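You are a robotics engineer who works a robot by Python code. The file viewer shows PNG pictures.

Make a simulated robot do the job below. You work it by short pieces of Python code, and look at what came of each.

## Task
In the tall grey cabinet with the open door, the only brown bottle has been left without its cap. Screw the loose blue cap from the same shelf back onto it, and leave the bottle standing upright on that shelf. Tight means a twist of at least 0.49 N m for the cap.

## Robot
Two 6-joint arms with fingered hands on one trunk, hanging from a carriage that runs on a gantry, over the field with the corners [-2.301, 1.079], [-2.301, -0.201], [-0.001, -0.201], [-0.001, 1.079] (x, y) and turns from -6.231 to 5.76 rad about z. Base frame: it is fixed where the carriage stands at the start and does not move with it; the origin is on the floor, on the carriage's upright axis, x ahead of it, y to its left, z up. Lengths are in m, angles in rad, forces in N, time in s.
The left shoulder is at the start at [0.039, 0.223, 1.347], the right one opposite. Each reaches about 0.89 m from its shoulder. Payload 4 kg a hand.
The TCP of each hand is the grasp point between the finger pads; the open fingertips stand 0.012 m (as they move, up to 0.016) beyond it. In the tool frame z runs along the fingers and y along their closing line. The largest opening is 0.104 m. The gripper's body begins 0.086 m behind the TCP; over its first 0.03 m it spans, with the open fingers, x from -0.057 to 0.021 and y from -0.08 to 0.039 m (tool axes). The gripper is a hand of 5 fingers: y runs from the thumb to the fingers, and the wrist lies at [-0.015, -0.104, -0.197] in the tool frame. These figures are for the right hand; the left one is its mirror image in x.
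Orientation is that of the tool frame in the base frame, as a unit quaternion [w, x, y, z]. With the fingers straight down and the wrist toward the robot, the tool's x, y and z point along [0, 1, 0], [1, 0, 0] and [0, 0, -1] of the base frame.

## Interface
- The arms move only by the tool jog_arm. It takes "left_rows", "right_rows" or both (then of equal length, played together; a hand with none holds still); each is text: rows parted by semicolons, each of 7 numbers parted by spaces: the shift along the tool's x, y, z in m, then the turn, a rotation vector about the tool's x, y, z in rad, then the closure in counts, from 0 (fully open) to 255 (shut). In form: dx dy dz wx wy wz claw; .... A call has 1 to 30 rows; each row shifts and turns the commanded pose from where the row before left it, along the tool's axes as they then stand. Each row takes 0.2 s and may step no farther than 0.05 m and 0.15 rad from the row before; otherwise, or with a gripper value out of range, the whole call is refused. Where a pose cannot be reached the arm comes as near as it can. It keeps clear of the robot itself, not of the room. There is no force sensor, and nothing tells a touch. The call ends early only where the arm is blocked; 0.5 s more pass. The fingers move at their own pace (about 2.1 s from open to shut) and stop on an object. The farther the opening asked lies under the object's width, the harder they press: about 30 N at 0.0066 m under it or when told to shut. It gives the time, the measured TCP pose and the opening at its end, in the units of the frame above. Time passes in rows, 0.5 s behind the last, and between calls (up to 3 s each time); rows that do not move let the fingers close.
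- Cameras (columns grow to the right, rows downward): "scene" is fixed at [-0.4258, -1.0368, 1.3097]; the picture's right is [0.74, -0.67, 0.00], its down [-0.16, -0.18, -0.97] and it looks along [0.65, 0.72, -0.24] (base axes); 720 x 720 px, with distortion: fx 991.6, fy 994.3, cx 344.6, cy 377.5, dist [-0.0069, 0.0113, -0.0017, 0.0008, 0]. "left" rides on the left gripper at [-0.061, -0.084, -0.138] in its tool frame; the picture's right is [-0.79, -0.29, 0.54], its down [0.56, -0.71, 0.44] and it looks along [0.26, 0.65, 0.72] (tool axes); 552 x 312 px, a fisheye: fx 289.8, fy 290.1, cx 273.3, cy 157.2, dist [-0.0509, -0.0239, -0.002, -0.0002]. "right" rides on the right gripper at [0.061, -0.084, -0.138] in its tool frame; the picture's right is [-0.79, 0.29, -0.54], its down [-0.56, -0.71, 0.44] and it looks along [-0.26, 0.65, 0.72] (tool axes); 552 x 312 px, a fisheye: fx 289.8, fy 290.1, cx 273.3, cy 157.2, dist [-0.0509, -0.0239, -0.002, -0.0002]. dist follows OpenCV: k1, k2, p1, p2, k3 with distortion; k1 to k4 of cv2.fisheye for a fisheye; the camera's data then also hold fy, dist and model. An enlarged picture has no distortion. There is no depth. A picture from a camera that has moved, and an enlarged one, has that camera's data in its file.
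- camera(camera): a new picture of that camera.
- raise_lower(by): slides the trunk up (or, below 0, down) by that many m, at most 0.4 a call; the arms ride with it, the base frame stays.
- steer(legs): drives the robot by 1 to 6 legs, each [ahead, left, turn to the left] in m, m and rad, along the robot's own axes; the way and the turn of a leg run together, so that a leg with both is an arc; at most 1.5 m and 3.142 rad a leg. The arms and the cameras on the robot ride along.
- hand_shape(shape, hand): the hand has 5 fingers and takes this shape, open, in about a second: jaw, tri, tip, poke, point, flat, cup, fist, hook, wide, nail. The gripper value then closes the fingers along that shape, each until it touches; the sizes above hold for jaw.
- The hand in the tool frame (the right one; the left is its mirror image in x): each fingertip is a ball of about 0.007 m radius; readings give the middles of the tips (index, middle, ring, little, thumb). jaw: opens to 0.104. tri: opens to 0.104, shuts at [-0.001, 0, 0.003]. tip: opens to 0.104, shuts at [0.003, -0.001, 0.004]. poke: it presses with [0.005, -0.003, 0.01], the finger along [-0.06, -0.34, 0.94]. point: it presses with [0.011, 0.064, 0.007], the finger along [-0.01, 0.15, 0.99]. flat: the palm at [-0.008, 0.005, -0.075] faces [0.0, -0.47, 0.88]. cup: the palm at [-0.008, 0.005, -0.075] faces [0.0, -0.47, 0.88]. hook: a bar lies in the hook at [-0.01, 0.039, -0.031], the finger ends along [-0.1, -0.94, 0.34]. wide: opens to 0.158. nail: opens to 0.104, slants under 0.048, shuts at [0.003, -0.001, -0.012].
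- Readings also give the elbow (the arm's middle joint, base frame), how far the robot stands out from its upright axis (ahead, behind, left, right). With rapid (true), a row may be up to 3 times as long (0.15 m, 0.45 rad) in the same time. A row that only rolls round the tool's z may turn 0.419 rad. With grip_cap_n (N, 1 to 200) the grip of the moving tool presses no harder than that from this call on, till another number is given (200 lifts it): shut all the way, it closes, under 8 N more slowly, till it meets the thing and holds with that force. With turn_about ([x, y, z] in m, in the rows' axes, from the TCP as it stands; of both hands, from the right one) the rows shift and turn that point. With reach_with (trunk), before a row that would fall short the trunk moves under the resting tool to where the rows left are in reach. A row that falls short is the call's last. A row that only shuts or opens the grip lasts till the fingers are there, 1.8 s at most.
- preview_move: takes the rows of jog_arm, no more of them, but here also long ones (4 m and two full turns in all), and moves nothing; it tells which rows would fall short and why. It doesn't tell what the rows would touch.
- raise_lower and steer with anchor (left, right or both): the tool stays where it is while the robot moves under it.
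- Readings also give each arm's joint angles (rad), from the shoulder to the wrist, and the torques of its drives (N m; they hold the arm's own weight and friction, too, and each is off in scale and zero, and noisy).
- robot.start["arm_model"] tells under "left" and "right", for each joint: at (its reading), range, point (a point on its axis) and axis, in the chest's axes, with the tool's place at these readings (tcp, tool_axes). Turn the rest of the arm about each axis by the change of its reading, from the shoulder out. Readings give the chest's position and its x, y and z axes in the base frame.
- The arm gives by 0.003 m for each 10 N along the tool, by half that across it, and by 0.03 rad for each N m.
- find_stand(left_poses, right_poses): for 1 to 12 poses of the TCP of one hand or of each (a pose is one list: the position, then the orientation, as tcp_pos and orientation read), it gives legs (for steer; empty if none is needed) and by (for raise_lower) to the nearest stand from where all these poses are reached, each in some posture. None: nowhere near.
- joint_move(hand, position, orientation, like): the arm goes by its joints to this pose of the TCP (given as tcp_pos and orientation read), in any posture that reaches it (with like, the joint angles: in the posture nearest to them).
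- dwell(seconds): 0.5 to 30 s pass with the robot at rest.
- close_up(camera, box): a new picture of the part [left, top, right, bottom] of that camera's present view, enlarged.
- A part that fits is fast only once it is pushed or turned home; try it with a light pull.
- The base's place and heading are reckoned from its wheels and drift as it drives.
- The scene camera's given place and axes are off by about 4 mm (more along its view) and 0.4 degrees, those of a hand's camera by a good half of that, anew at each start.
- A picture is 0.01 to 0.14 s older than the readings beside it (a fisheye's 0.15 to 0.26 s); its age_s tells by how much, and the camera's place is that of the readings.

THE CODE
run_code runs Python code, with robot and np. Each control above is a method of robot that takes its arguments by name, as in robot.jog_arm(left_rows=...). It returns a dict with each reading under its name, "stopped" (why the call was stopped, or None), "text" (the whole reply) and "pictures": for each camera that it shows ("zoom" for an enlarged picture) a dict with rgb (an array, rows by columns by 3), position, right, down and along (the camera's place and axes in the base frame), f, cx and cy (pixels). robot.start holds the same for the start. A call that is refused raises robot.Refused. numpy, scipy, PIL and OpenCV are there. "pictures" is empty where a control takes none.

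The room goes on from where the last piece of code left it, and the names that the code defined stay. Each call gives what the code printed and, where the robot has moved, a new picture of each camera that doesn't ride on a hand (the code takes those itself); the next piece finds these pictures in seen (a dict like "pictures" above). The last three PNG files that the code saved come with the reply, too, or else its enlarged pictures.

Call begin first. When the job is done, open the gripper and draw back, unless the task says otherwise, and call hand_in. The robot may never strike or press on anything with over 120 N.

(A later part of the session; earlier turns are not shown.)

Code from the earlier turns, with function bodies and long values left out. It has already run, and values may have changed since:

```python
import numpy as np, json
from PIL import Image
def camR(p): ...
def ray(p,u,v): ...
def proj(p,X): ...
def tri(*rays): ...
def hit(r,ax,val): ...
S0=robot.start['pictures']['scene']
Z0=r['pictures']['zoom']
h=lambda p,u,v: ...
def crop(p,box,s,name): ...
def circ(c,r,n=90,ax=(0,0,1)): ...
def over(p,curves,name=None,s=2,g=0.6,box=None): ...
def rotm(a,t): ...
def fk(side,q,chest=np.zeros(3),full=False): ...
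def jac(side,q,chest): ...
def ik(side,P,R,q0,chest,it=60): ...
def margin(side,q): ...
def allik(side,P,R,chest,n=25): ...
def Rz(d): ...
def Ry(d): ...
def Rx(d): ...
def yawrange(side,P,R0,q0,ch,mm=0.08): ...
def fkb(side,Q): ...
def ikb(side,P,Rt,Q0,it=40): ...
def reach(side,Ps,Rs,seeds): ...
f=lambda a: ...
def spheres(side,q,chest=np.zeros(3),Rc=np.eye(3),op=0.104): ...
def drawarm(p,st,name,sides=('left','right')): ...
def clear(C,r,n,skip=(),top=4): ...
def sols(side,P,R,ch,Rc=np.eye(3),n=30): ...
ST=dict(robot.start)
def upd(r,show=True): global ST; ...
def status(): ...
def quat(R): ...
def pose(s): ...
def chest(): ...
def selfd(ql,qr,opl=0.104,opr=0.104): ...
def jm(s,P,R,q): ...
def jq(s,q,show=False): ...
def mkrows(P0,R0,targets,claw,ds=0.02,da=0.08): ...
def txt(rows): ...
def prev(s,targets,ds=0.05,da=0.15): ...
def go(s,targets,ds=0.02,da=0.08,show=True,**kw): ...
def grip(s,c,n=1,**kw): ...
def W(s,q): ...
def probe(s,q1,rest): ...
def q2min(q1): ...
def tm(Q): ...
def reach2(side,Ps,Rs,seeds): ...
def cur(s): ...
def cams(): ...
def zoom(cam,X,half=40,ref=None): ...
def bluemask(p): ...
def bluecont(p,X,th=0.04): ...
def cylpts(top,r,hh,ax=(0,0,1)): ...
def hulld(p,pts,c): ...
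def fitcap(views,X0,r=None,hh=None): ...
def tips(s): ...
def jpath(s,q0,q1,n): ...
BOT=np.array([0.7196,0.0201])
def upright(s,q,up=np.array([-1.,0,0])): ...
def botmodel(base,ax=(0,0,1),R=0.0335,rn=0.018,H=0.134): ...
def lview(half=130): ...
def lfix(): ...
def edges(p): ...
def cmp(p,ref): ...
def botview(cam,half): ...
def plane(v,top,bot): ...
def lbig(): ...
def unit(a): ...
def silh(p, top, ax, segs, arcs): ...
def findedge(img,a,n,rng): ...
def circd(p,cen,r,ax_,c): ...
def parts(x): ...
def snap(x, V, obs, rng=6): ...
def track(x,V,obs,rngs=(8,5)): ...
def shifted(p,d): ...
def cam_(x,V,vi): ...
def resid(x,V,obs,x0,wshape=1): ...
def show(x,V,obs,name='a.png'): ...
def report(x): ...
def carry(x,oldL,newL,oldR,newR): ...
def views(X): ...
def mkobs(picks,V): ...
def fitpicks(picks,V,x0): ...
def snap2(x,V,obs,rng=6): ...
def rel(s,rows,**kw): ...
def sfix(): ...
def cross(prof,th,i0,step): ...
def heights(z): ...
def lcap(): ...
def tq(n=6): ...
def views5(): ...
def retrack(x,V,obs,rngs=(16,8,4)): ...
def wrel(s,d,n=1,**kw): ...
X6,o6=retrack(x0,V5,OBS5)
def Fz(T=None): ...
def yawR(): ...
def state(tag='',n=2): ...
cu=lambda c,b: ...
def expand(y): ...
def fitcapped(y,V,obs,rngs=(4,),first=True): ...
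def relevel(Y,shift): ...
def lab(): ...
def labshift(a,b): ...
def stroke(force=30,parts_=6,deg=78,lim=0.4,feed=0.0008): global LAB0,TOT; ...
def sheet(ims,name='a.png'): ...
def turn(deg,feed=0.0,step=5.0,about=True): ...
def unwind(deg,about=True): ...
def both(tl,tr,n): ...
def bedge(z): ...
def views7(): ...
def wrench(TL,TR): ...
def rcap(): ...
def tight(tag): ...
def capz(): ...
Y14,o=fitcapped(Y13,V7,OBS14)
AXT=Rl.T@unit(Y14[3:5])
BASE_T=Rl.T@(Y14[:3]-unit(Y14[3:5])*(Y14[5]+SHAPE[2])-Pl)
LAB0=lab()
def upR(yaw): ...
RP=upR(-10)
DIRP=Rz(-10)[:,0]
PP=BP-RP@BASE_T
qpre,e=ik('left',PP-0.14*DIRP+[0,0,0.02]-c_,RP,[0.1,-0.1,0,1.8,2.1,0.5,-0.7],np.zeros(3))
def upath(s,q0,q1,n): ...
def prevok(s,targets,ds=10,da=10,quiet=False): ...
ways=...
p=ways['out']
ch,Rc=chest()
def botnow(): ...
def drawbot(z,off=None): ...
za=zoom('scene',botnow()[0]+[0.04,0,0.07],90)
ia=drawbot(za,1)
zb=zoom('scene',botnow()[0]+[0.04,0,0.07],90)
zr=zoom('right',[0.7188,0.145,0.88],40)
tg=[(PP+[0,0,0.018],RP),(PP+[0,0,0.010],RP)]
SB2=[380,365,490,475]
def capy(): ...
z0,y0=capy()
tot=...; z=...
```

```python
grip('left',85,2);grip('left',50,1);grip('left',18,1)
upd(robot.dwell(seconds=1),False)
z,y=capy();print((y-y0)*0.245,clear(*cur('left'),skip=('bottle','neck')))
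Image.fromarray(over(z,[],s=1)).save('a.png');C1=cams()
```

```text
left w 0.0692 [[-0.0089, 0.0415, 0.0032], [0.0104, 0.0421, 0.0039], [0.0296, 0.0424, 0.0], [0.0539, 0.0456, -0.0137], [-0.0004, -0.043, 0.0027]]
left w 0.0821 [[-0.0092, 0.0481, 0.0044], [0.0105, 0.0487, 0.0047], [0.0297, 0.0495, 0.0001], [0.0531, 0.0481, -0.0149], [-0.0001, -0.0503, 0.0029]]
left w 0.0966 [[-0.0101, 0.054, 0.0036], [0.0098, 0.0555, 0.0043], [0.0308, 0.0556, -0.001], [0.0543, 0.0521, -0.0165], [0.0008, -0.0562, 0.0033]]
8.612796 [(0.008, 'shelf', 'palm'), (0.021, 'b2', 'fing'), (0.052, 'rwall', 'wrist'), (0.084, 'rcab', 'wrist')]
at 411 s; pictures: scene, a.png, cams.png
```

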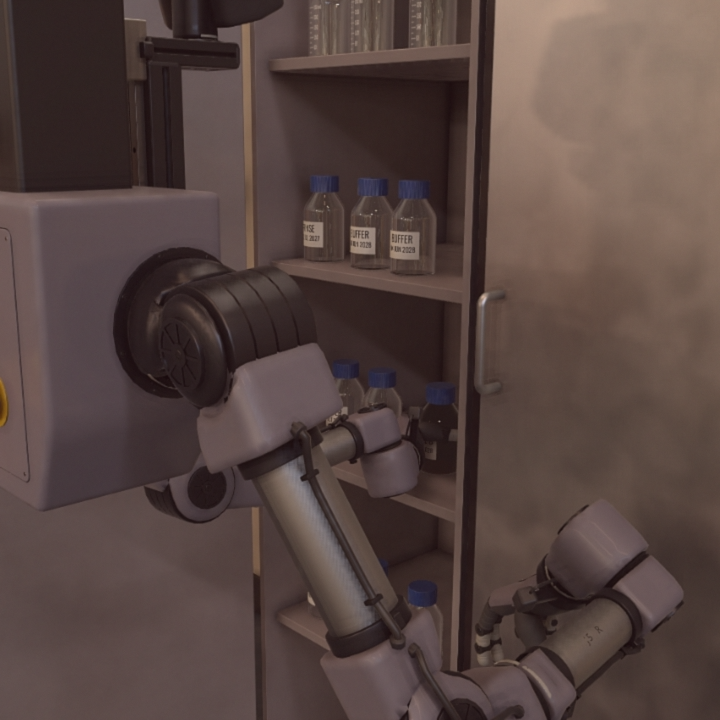

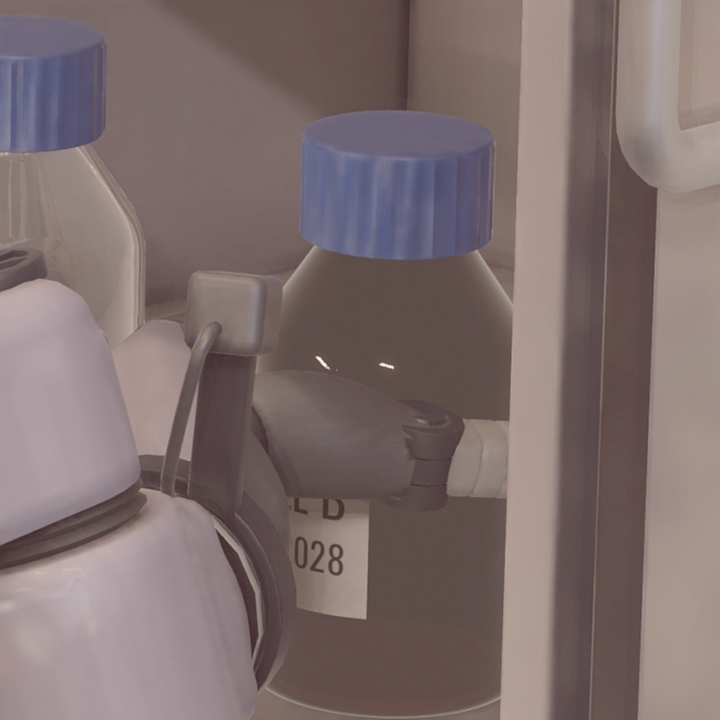

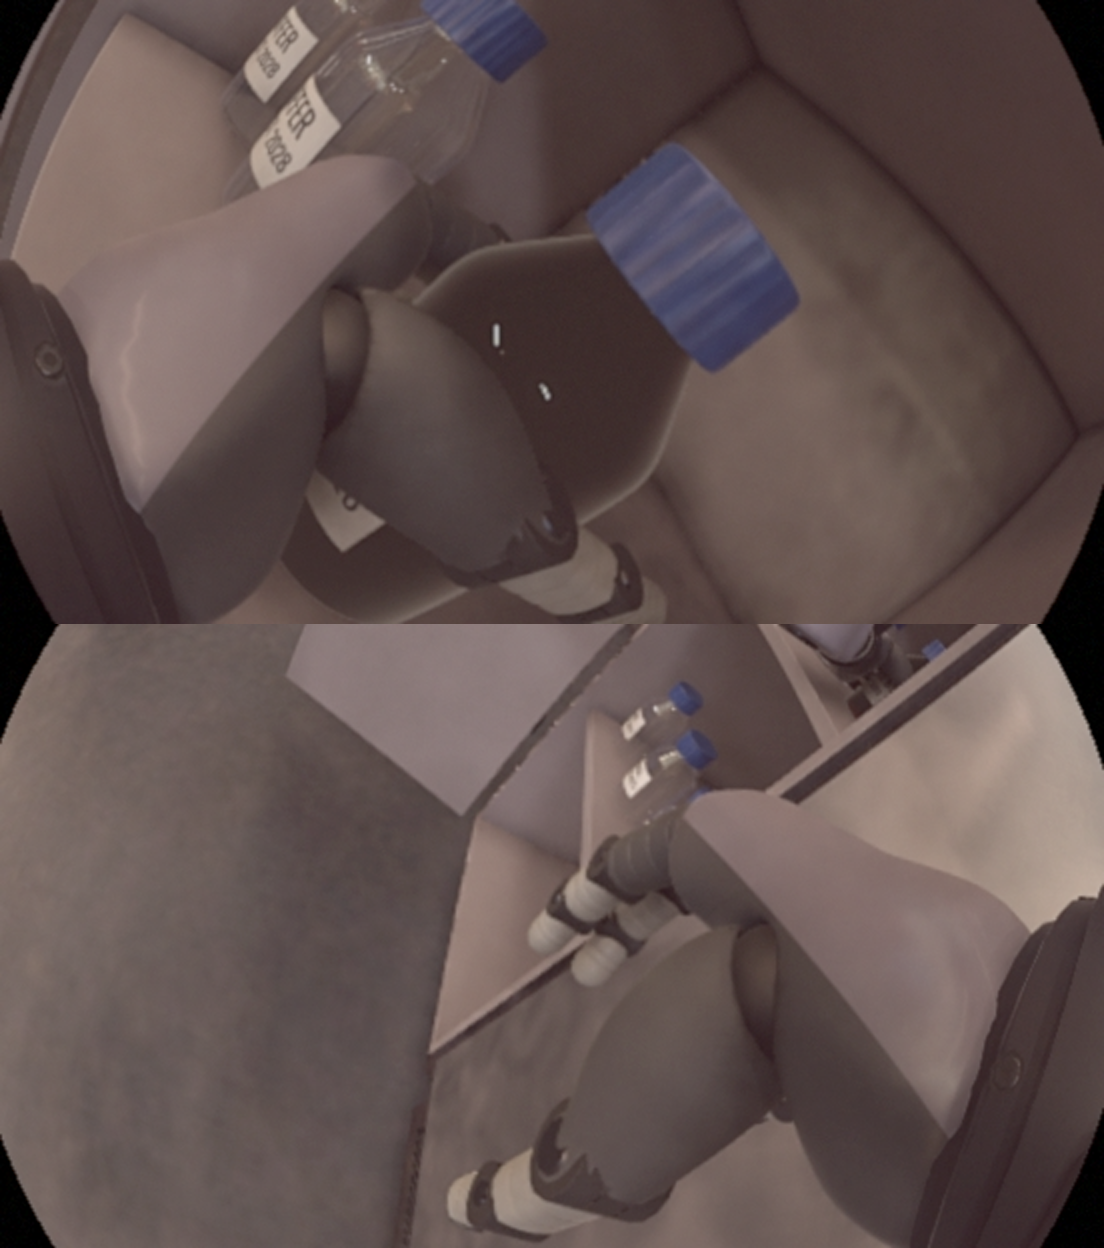

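```python
P,R=pose('left');side=Rz(-10)[:,1]
tg=[(P-0.012*DIRP-0.003*side+[0,0,0.002],R),(P-0.06*DIRP-0.005*side+[0,0,0.005],R),(P-0.135*DIRP-0.002*side+[0,0,0.02],R)]
if prevok('left',tg,0.008,0.05):
    go('left',tg,0.008,0.05)
    zmid,_=capy()
    upd(robot.steer(legs=[[-0.12,0,0]]))
    zl=zoom('left',[0.72,0.015,0.85],75)
    B0=np.r_[BOT,0.775]
    Zend=cu('scene',[300,330,500,530])
    Image.fromarray(np.hstack([over(Z0,[],s=1),over(Zend,[],s=1)])).save('a.png')
    Image.fromarray(over(zl,[circ(B0+[0,0,0.002],0.034)],s=2)).save('b.png')
```

```text
19 every row is in reach
left at [0.617  0.0311 0.8609] err mm [-0.7 -0.8  1. ] deg [0.01 0.16 0.  ] w 0.0958 q [0.11, -0.12, 0.0, 1.826, 2.119, 0.562, -0.824] chest z 1.1516
left [0.4969, 0.0296, 0.8602] [0.688, 0.081, 0.72, -0.043] w 0.0958 q [0.108, -0.12, 0.0, 1.826, 2.117, 0.562, -0.822] tq [10.6, -2.32, 0.17, 9.11, -0.02, -0.54, -0.06]
right [0.281, -0.4087, 0.7088] [0.002, 0.131, 0.991, 0.002] w 0.0792 q [0.103, 0.456, 0.0, 1.635, -2.065, 1.52, 1.904] tq [12.37, 5.86, -0.06, 5.15, 1.13, -0.15, 0.07]
t 417.2 chest [-0.1389, -0.1901, 1.1517] base [-0.1402, -0.1895, 0.005]
at 417 s; pictures: scene, a.png, b.png
```

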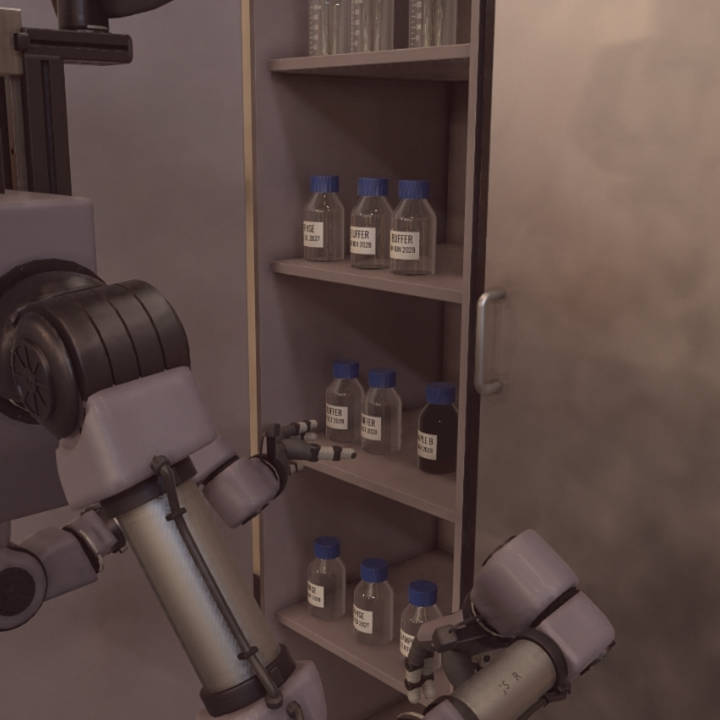

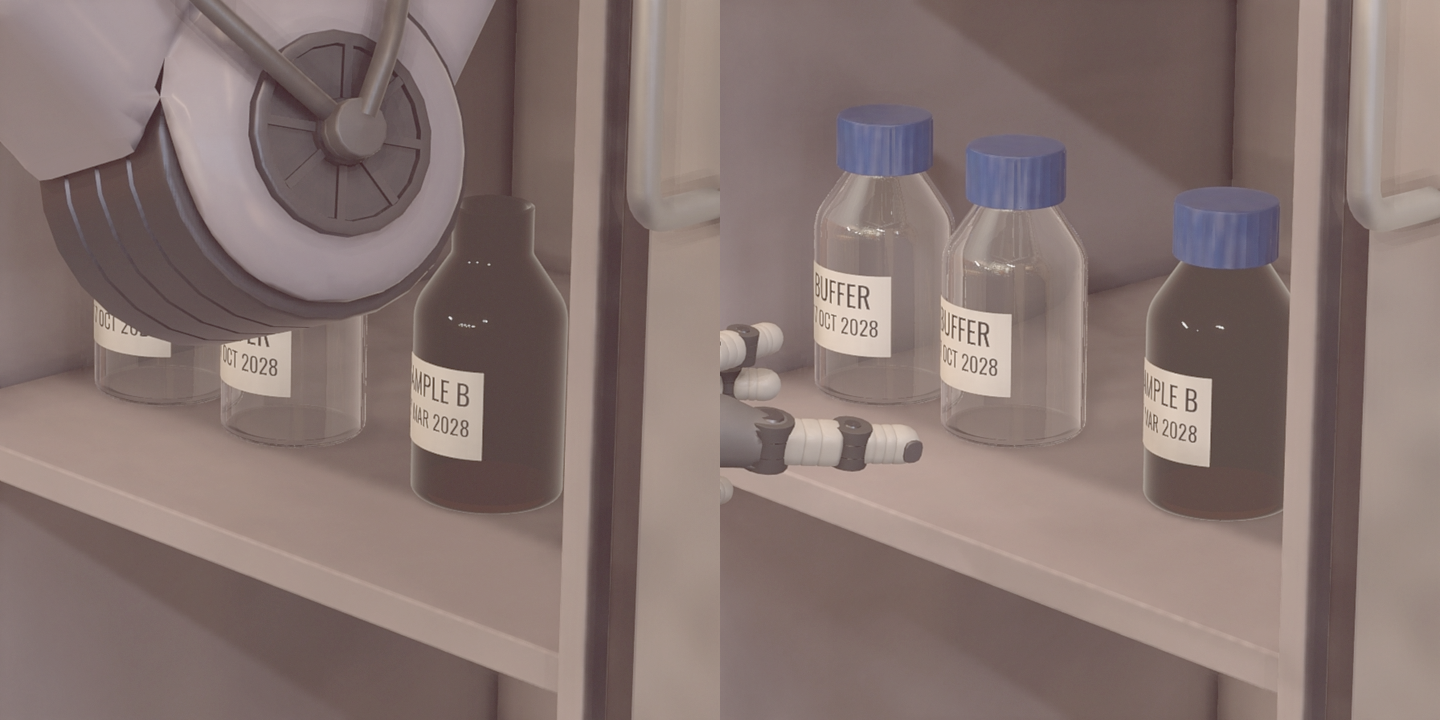

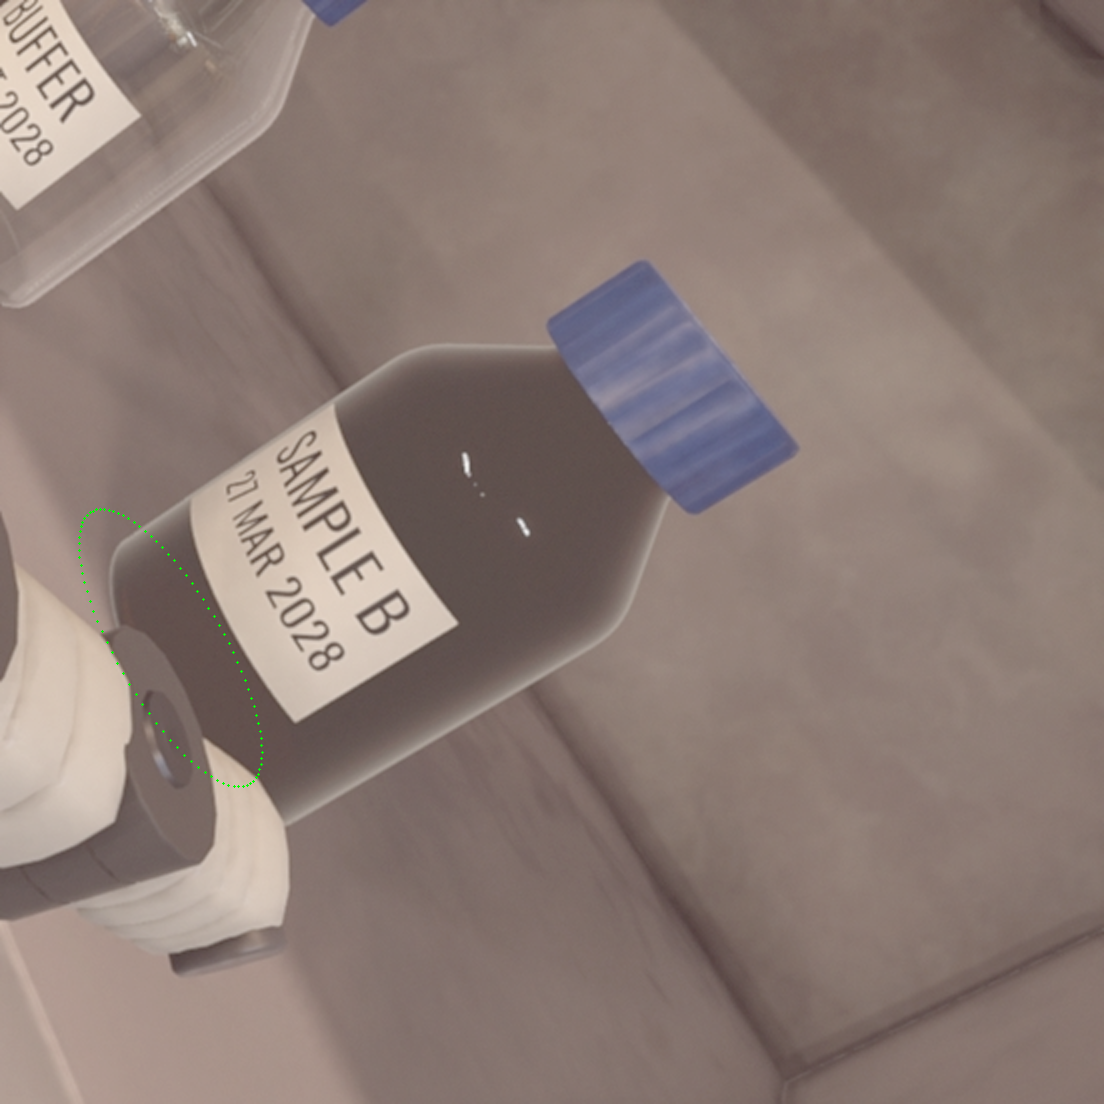

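```python
upd(robot.steer(legs=[[-0.15,0,0]]),False)
grip('left',0,1);grip('right',0,1)
upd(robot.dwell(seconds=3))
Zf=cu('scene',[300,330,500,530]);print('change since release',np.abs(Zf['rgb'][150:530,400:570].astype(float)-Zend['rgb'][150:530,400:570]).mean())
Sf=robot.camera(camera='scene')['pictures']['scene']
Image.fromarray(np.hstack([over(S0,[],s=1),over(Sf,[],s=1)])).save('a.png')
```

```text
left w 0.0986 [[-0.0108, 0.0582, 0.0029], [0.0099, 0.0587, 0.0035], [0.0308, 0.0588, -0.0007], [0.0556, 0.0552, -0.018], [0.0003, -0.0591, 0.0018]]
right w 0.0971 [[0.0114, 0.0596, 0.0028], [-0.0109, 0.0596, 0.0038], [-0.0267, -0.0071, -0.0562], [-0.0417, -0.0102, -0.062], [0.0002, -0.0594, 0.0019]]
left [0.3474, 0.0295, 0.8605] [0.688, 0.081, 0.72, -0.043] w 0.0985 q [0.108, -0.12, 0.0, 1.826, 2.117, 0.562, -0.822] tq [10.34, -2.3, -0.08, 9.36, -0.03, -0.55, -0.04]
right [0.1308, -0.4083, 0.7092] [0.001, 0.131, 0.991, 0.002] w 0.0971 q [0.103, 0.456, 0.0, 1.635, -2.065, 1.522, 1.904] tq [12.35, 5.93, -0.5, 5.03, 1.17, -0.29, 0.1]
t 427.9 chest [-0.2888, -0.1907, 1.1511] base [-0.2877, -0.1943, 0.012]
change since release 1.8871981424148607
at 428 s; pictures: scene, a.png
```

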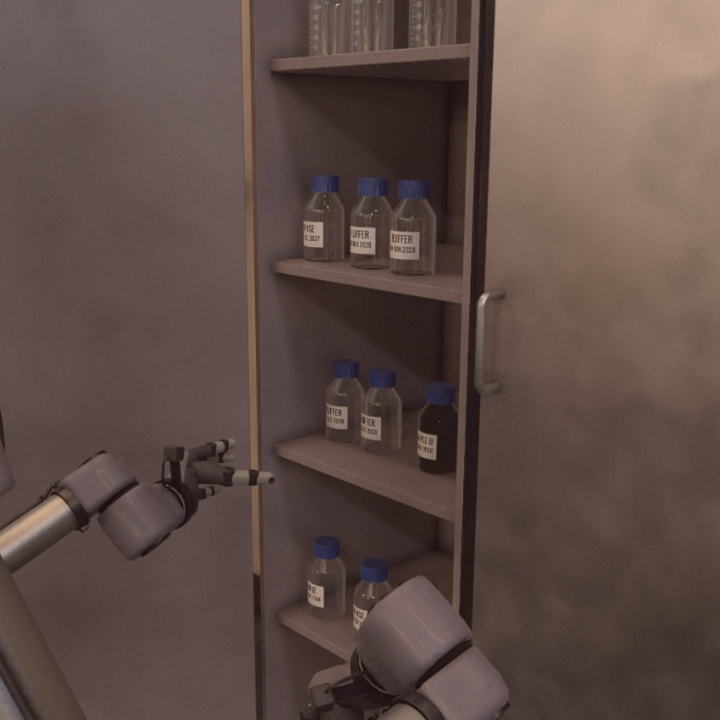

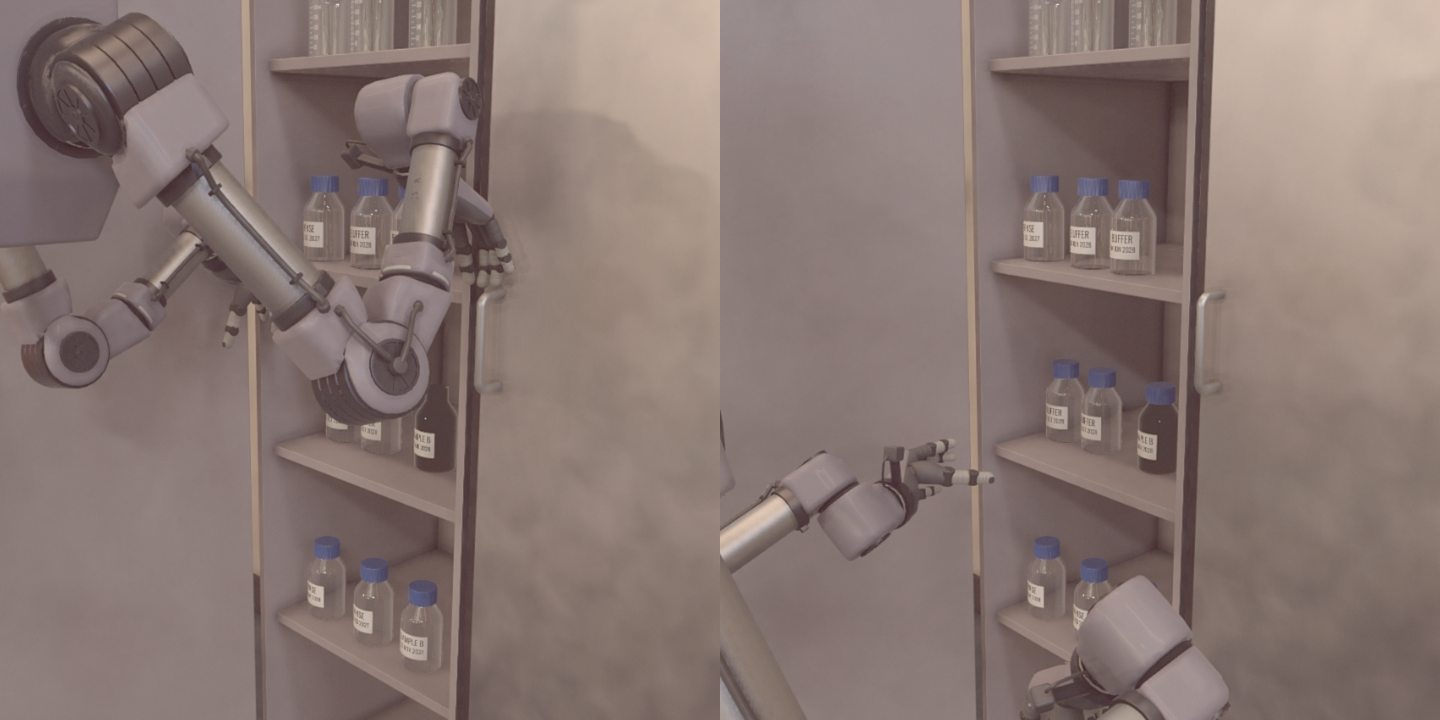

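Request:
hand_in()

```text
Handed in.
```

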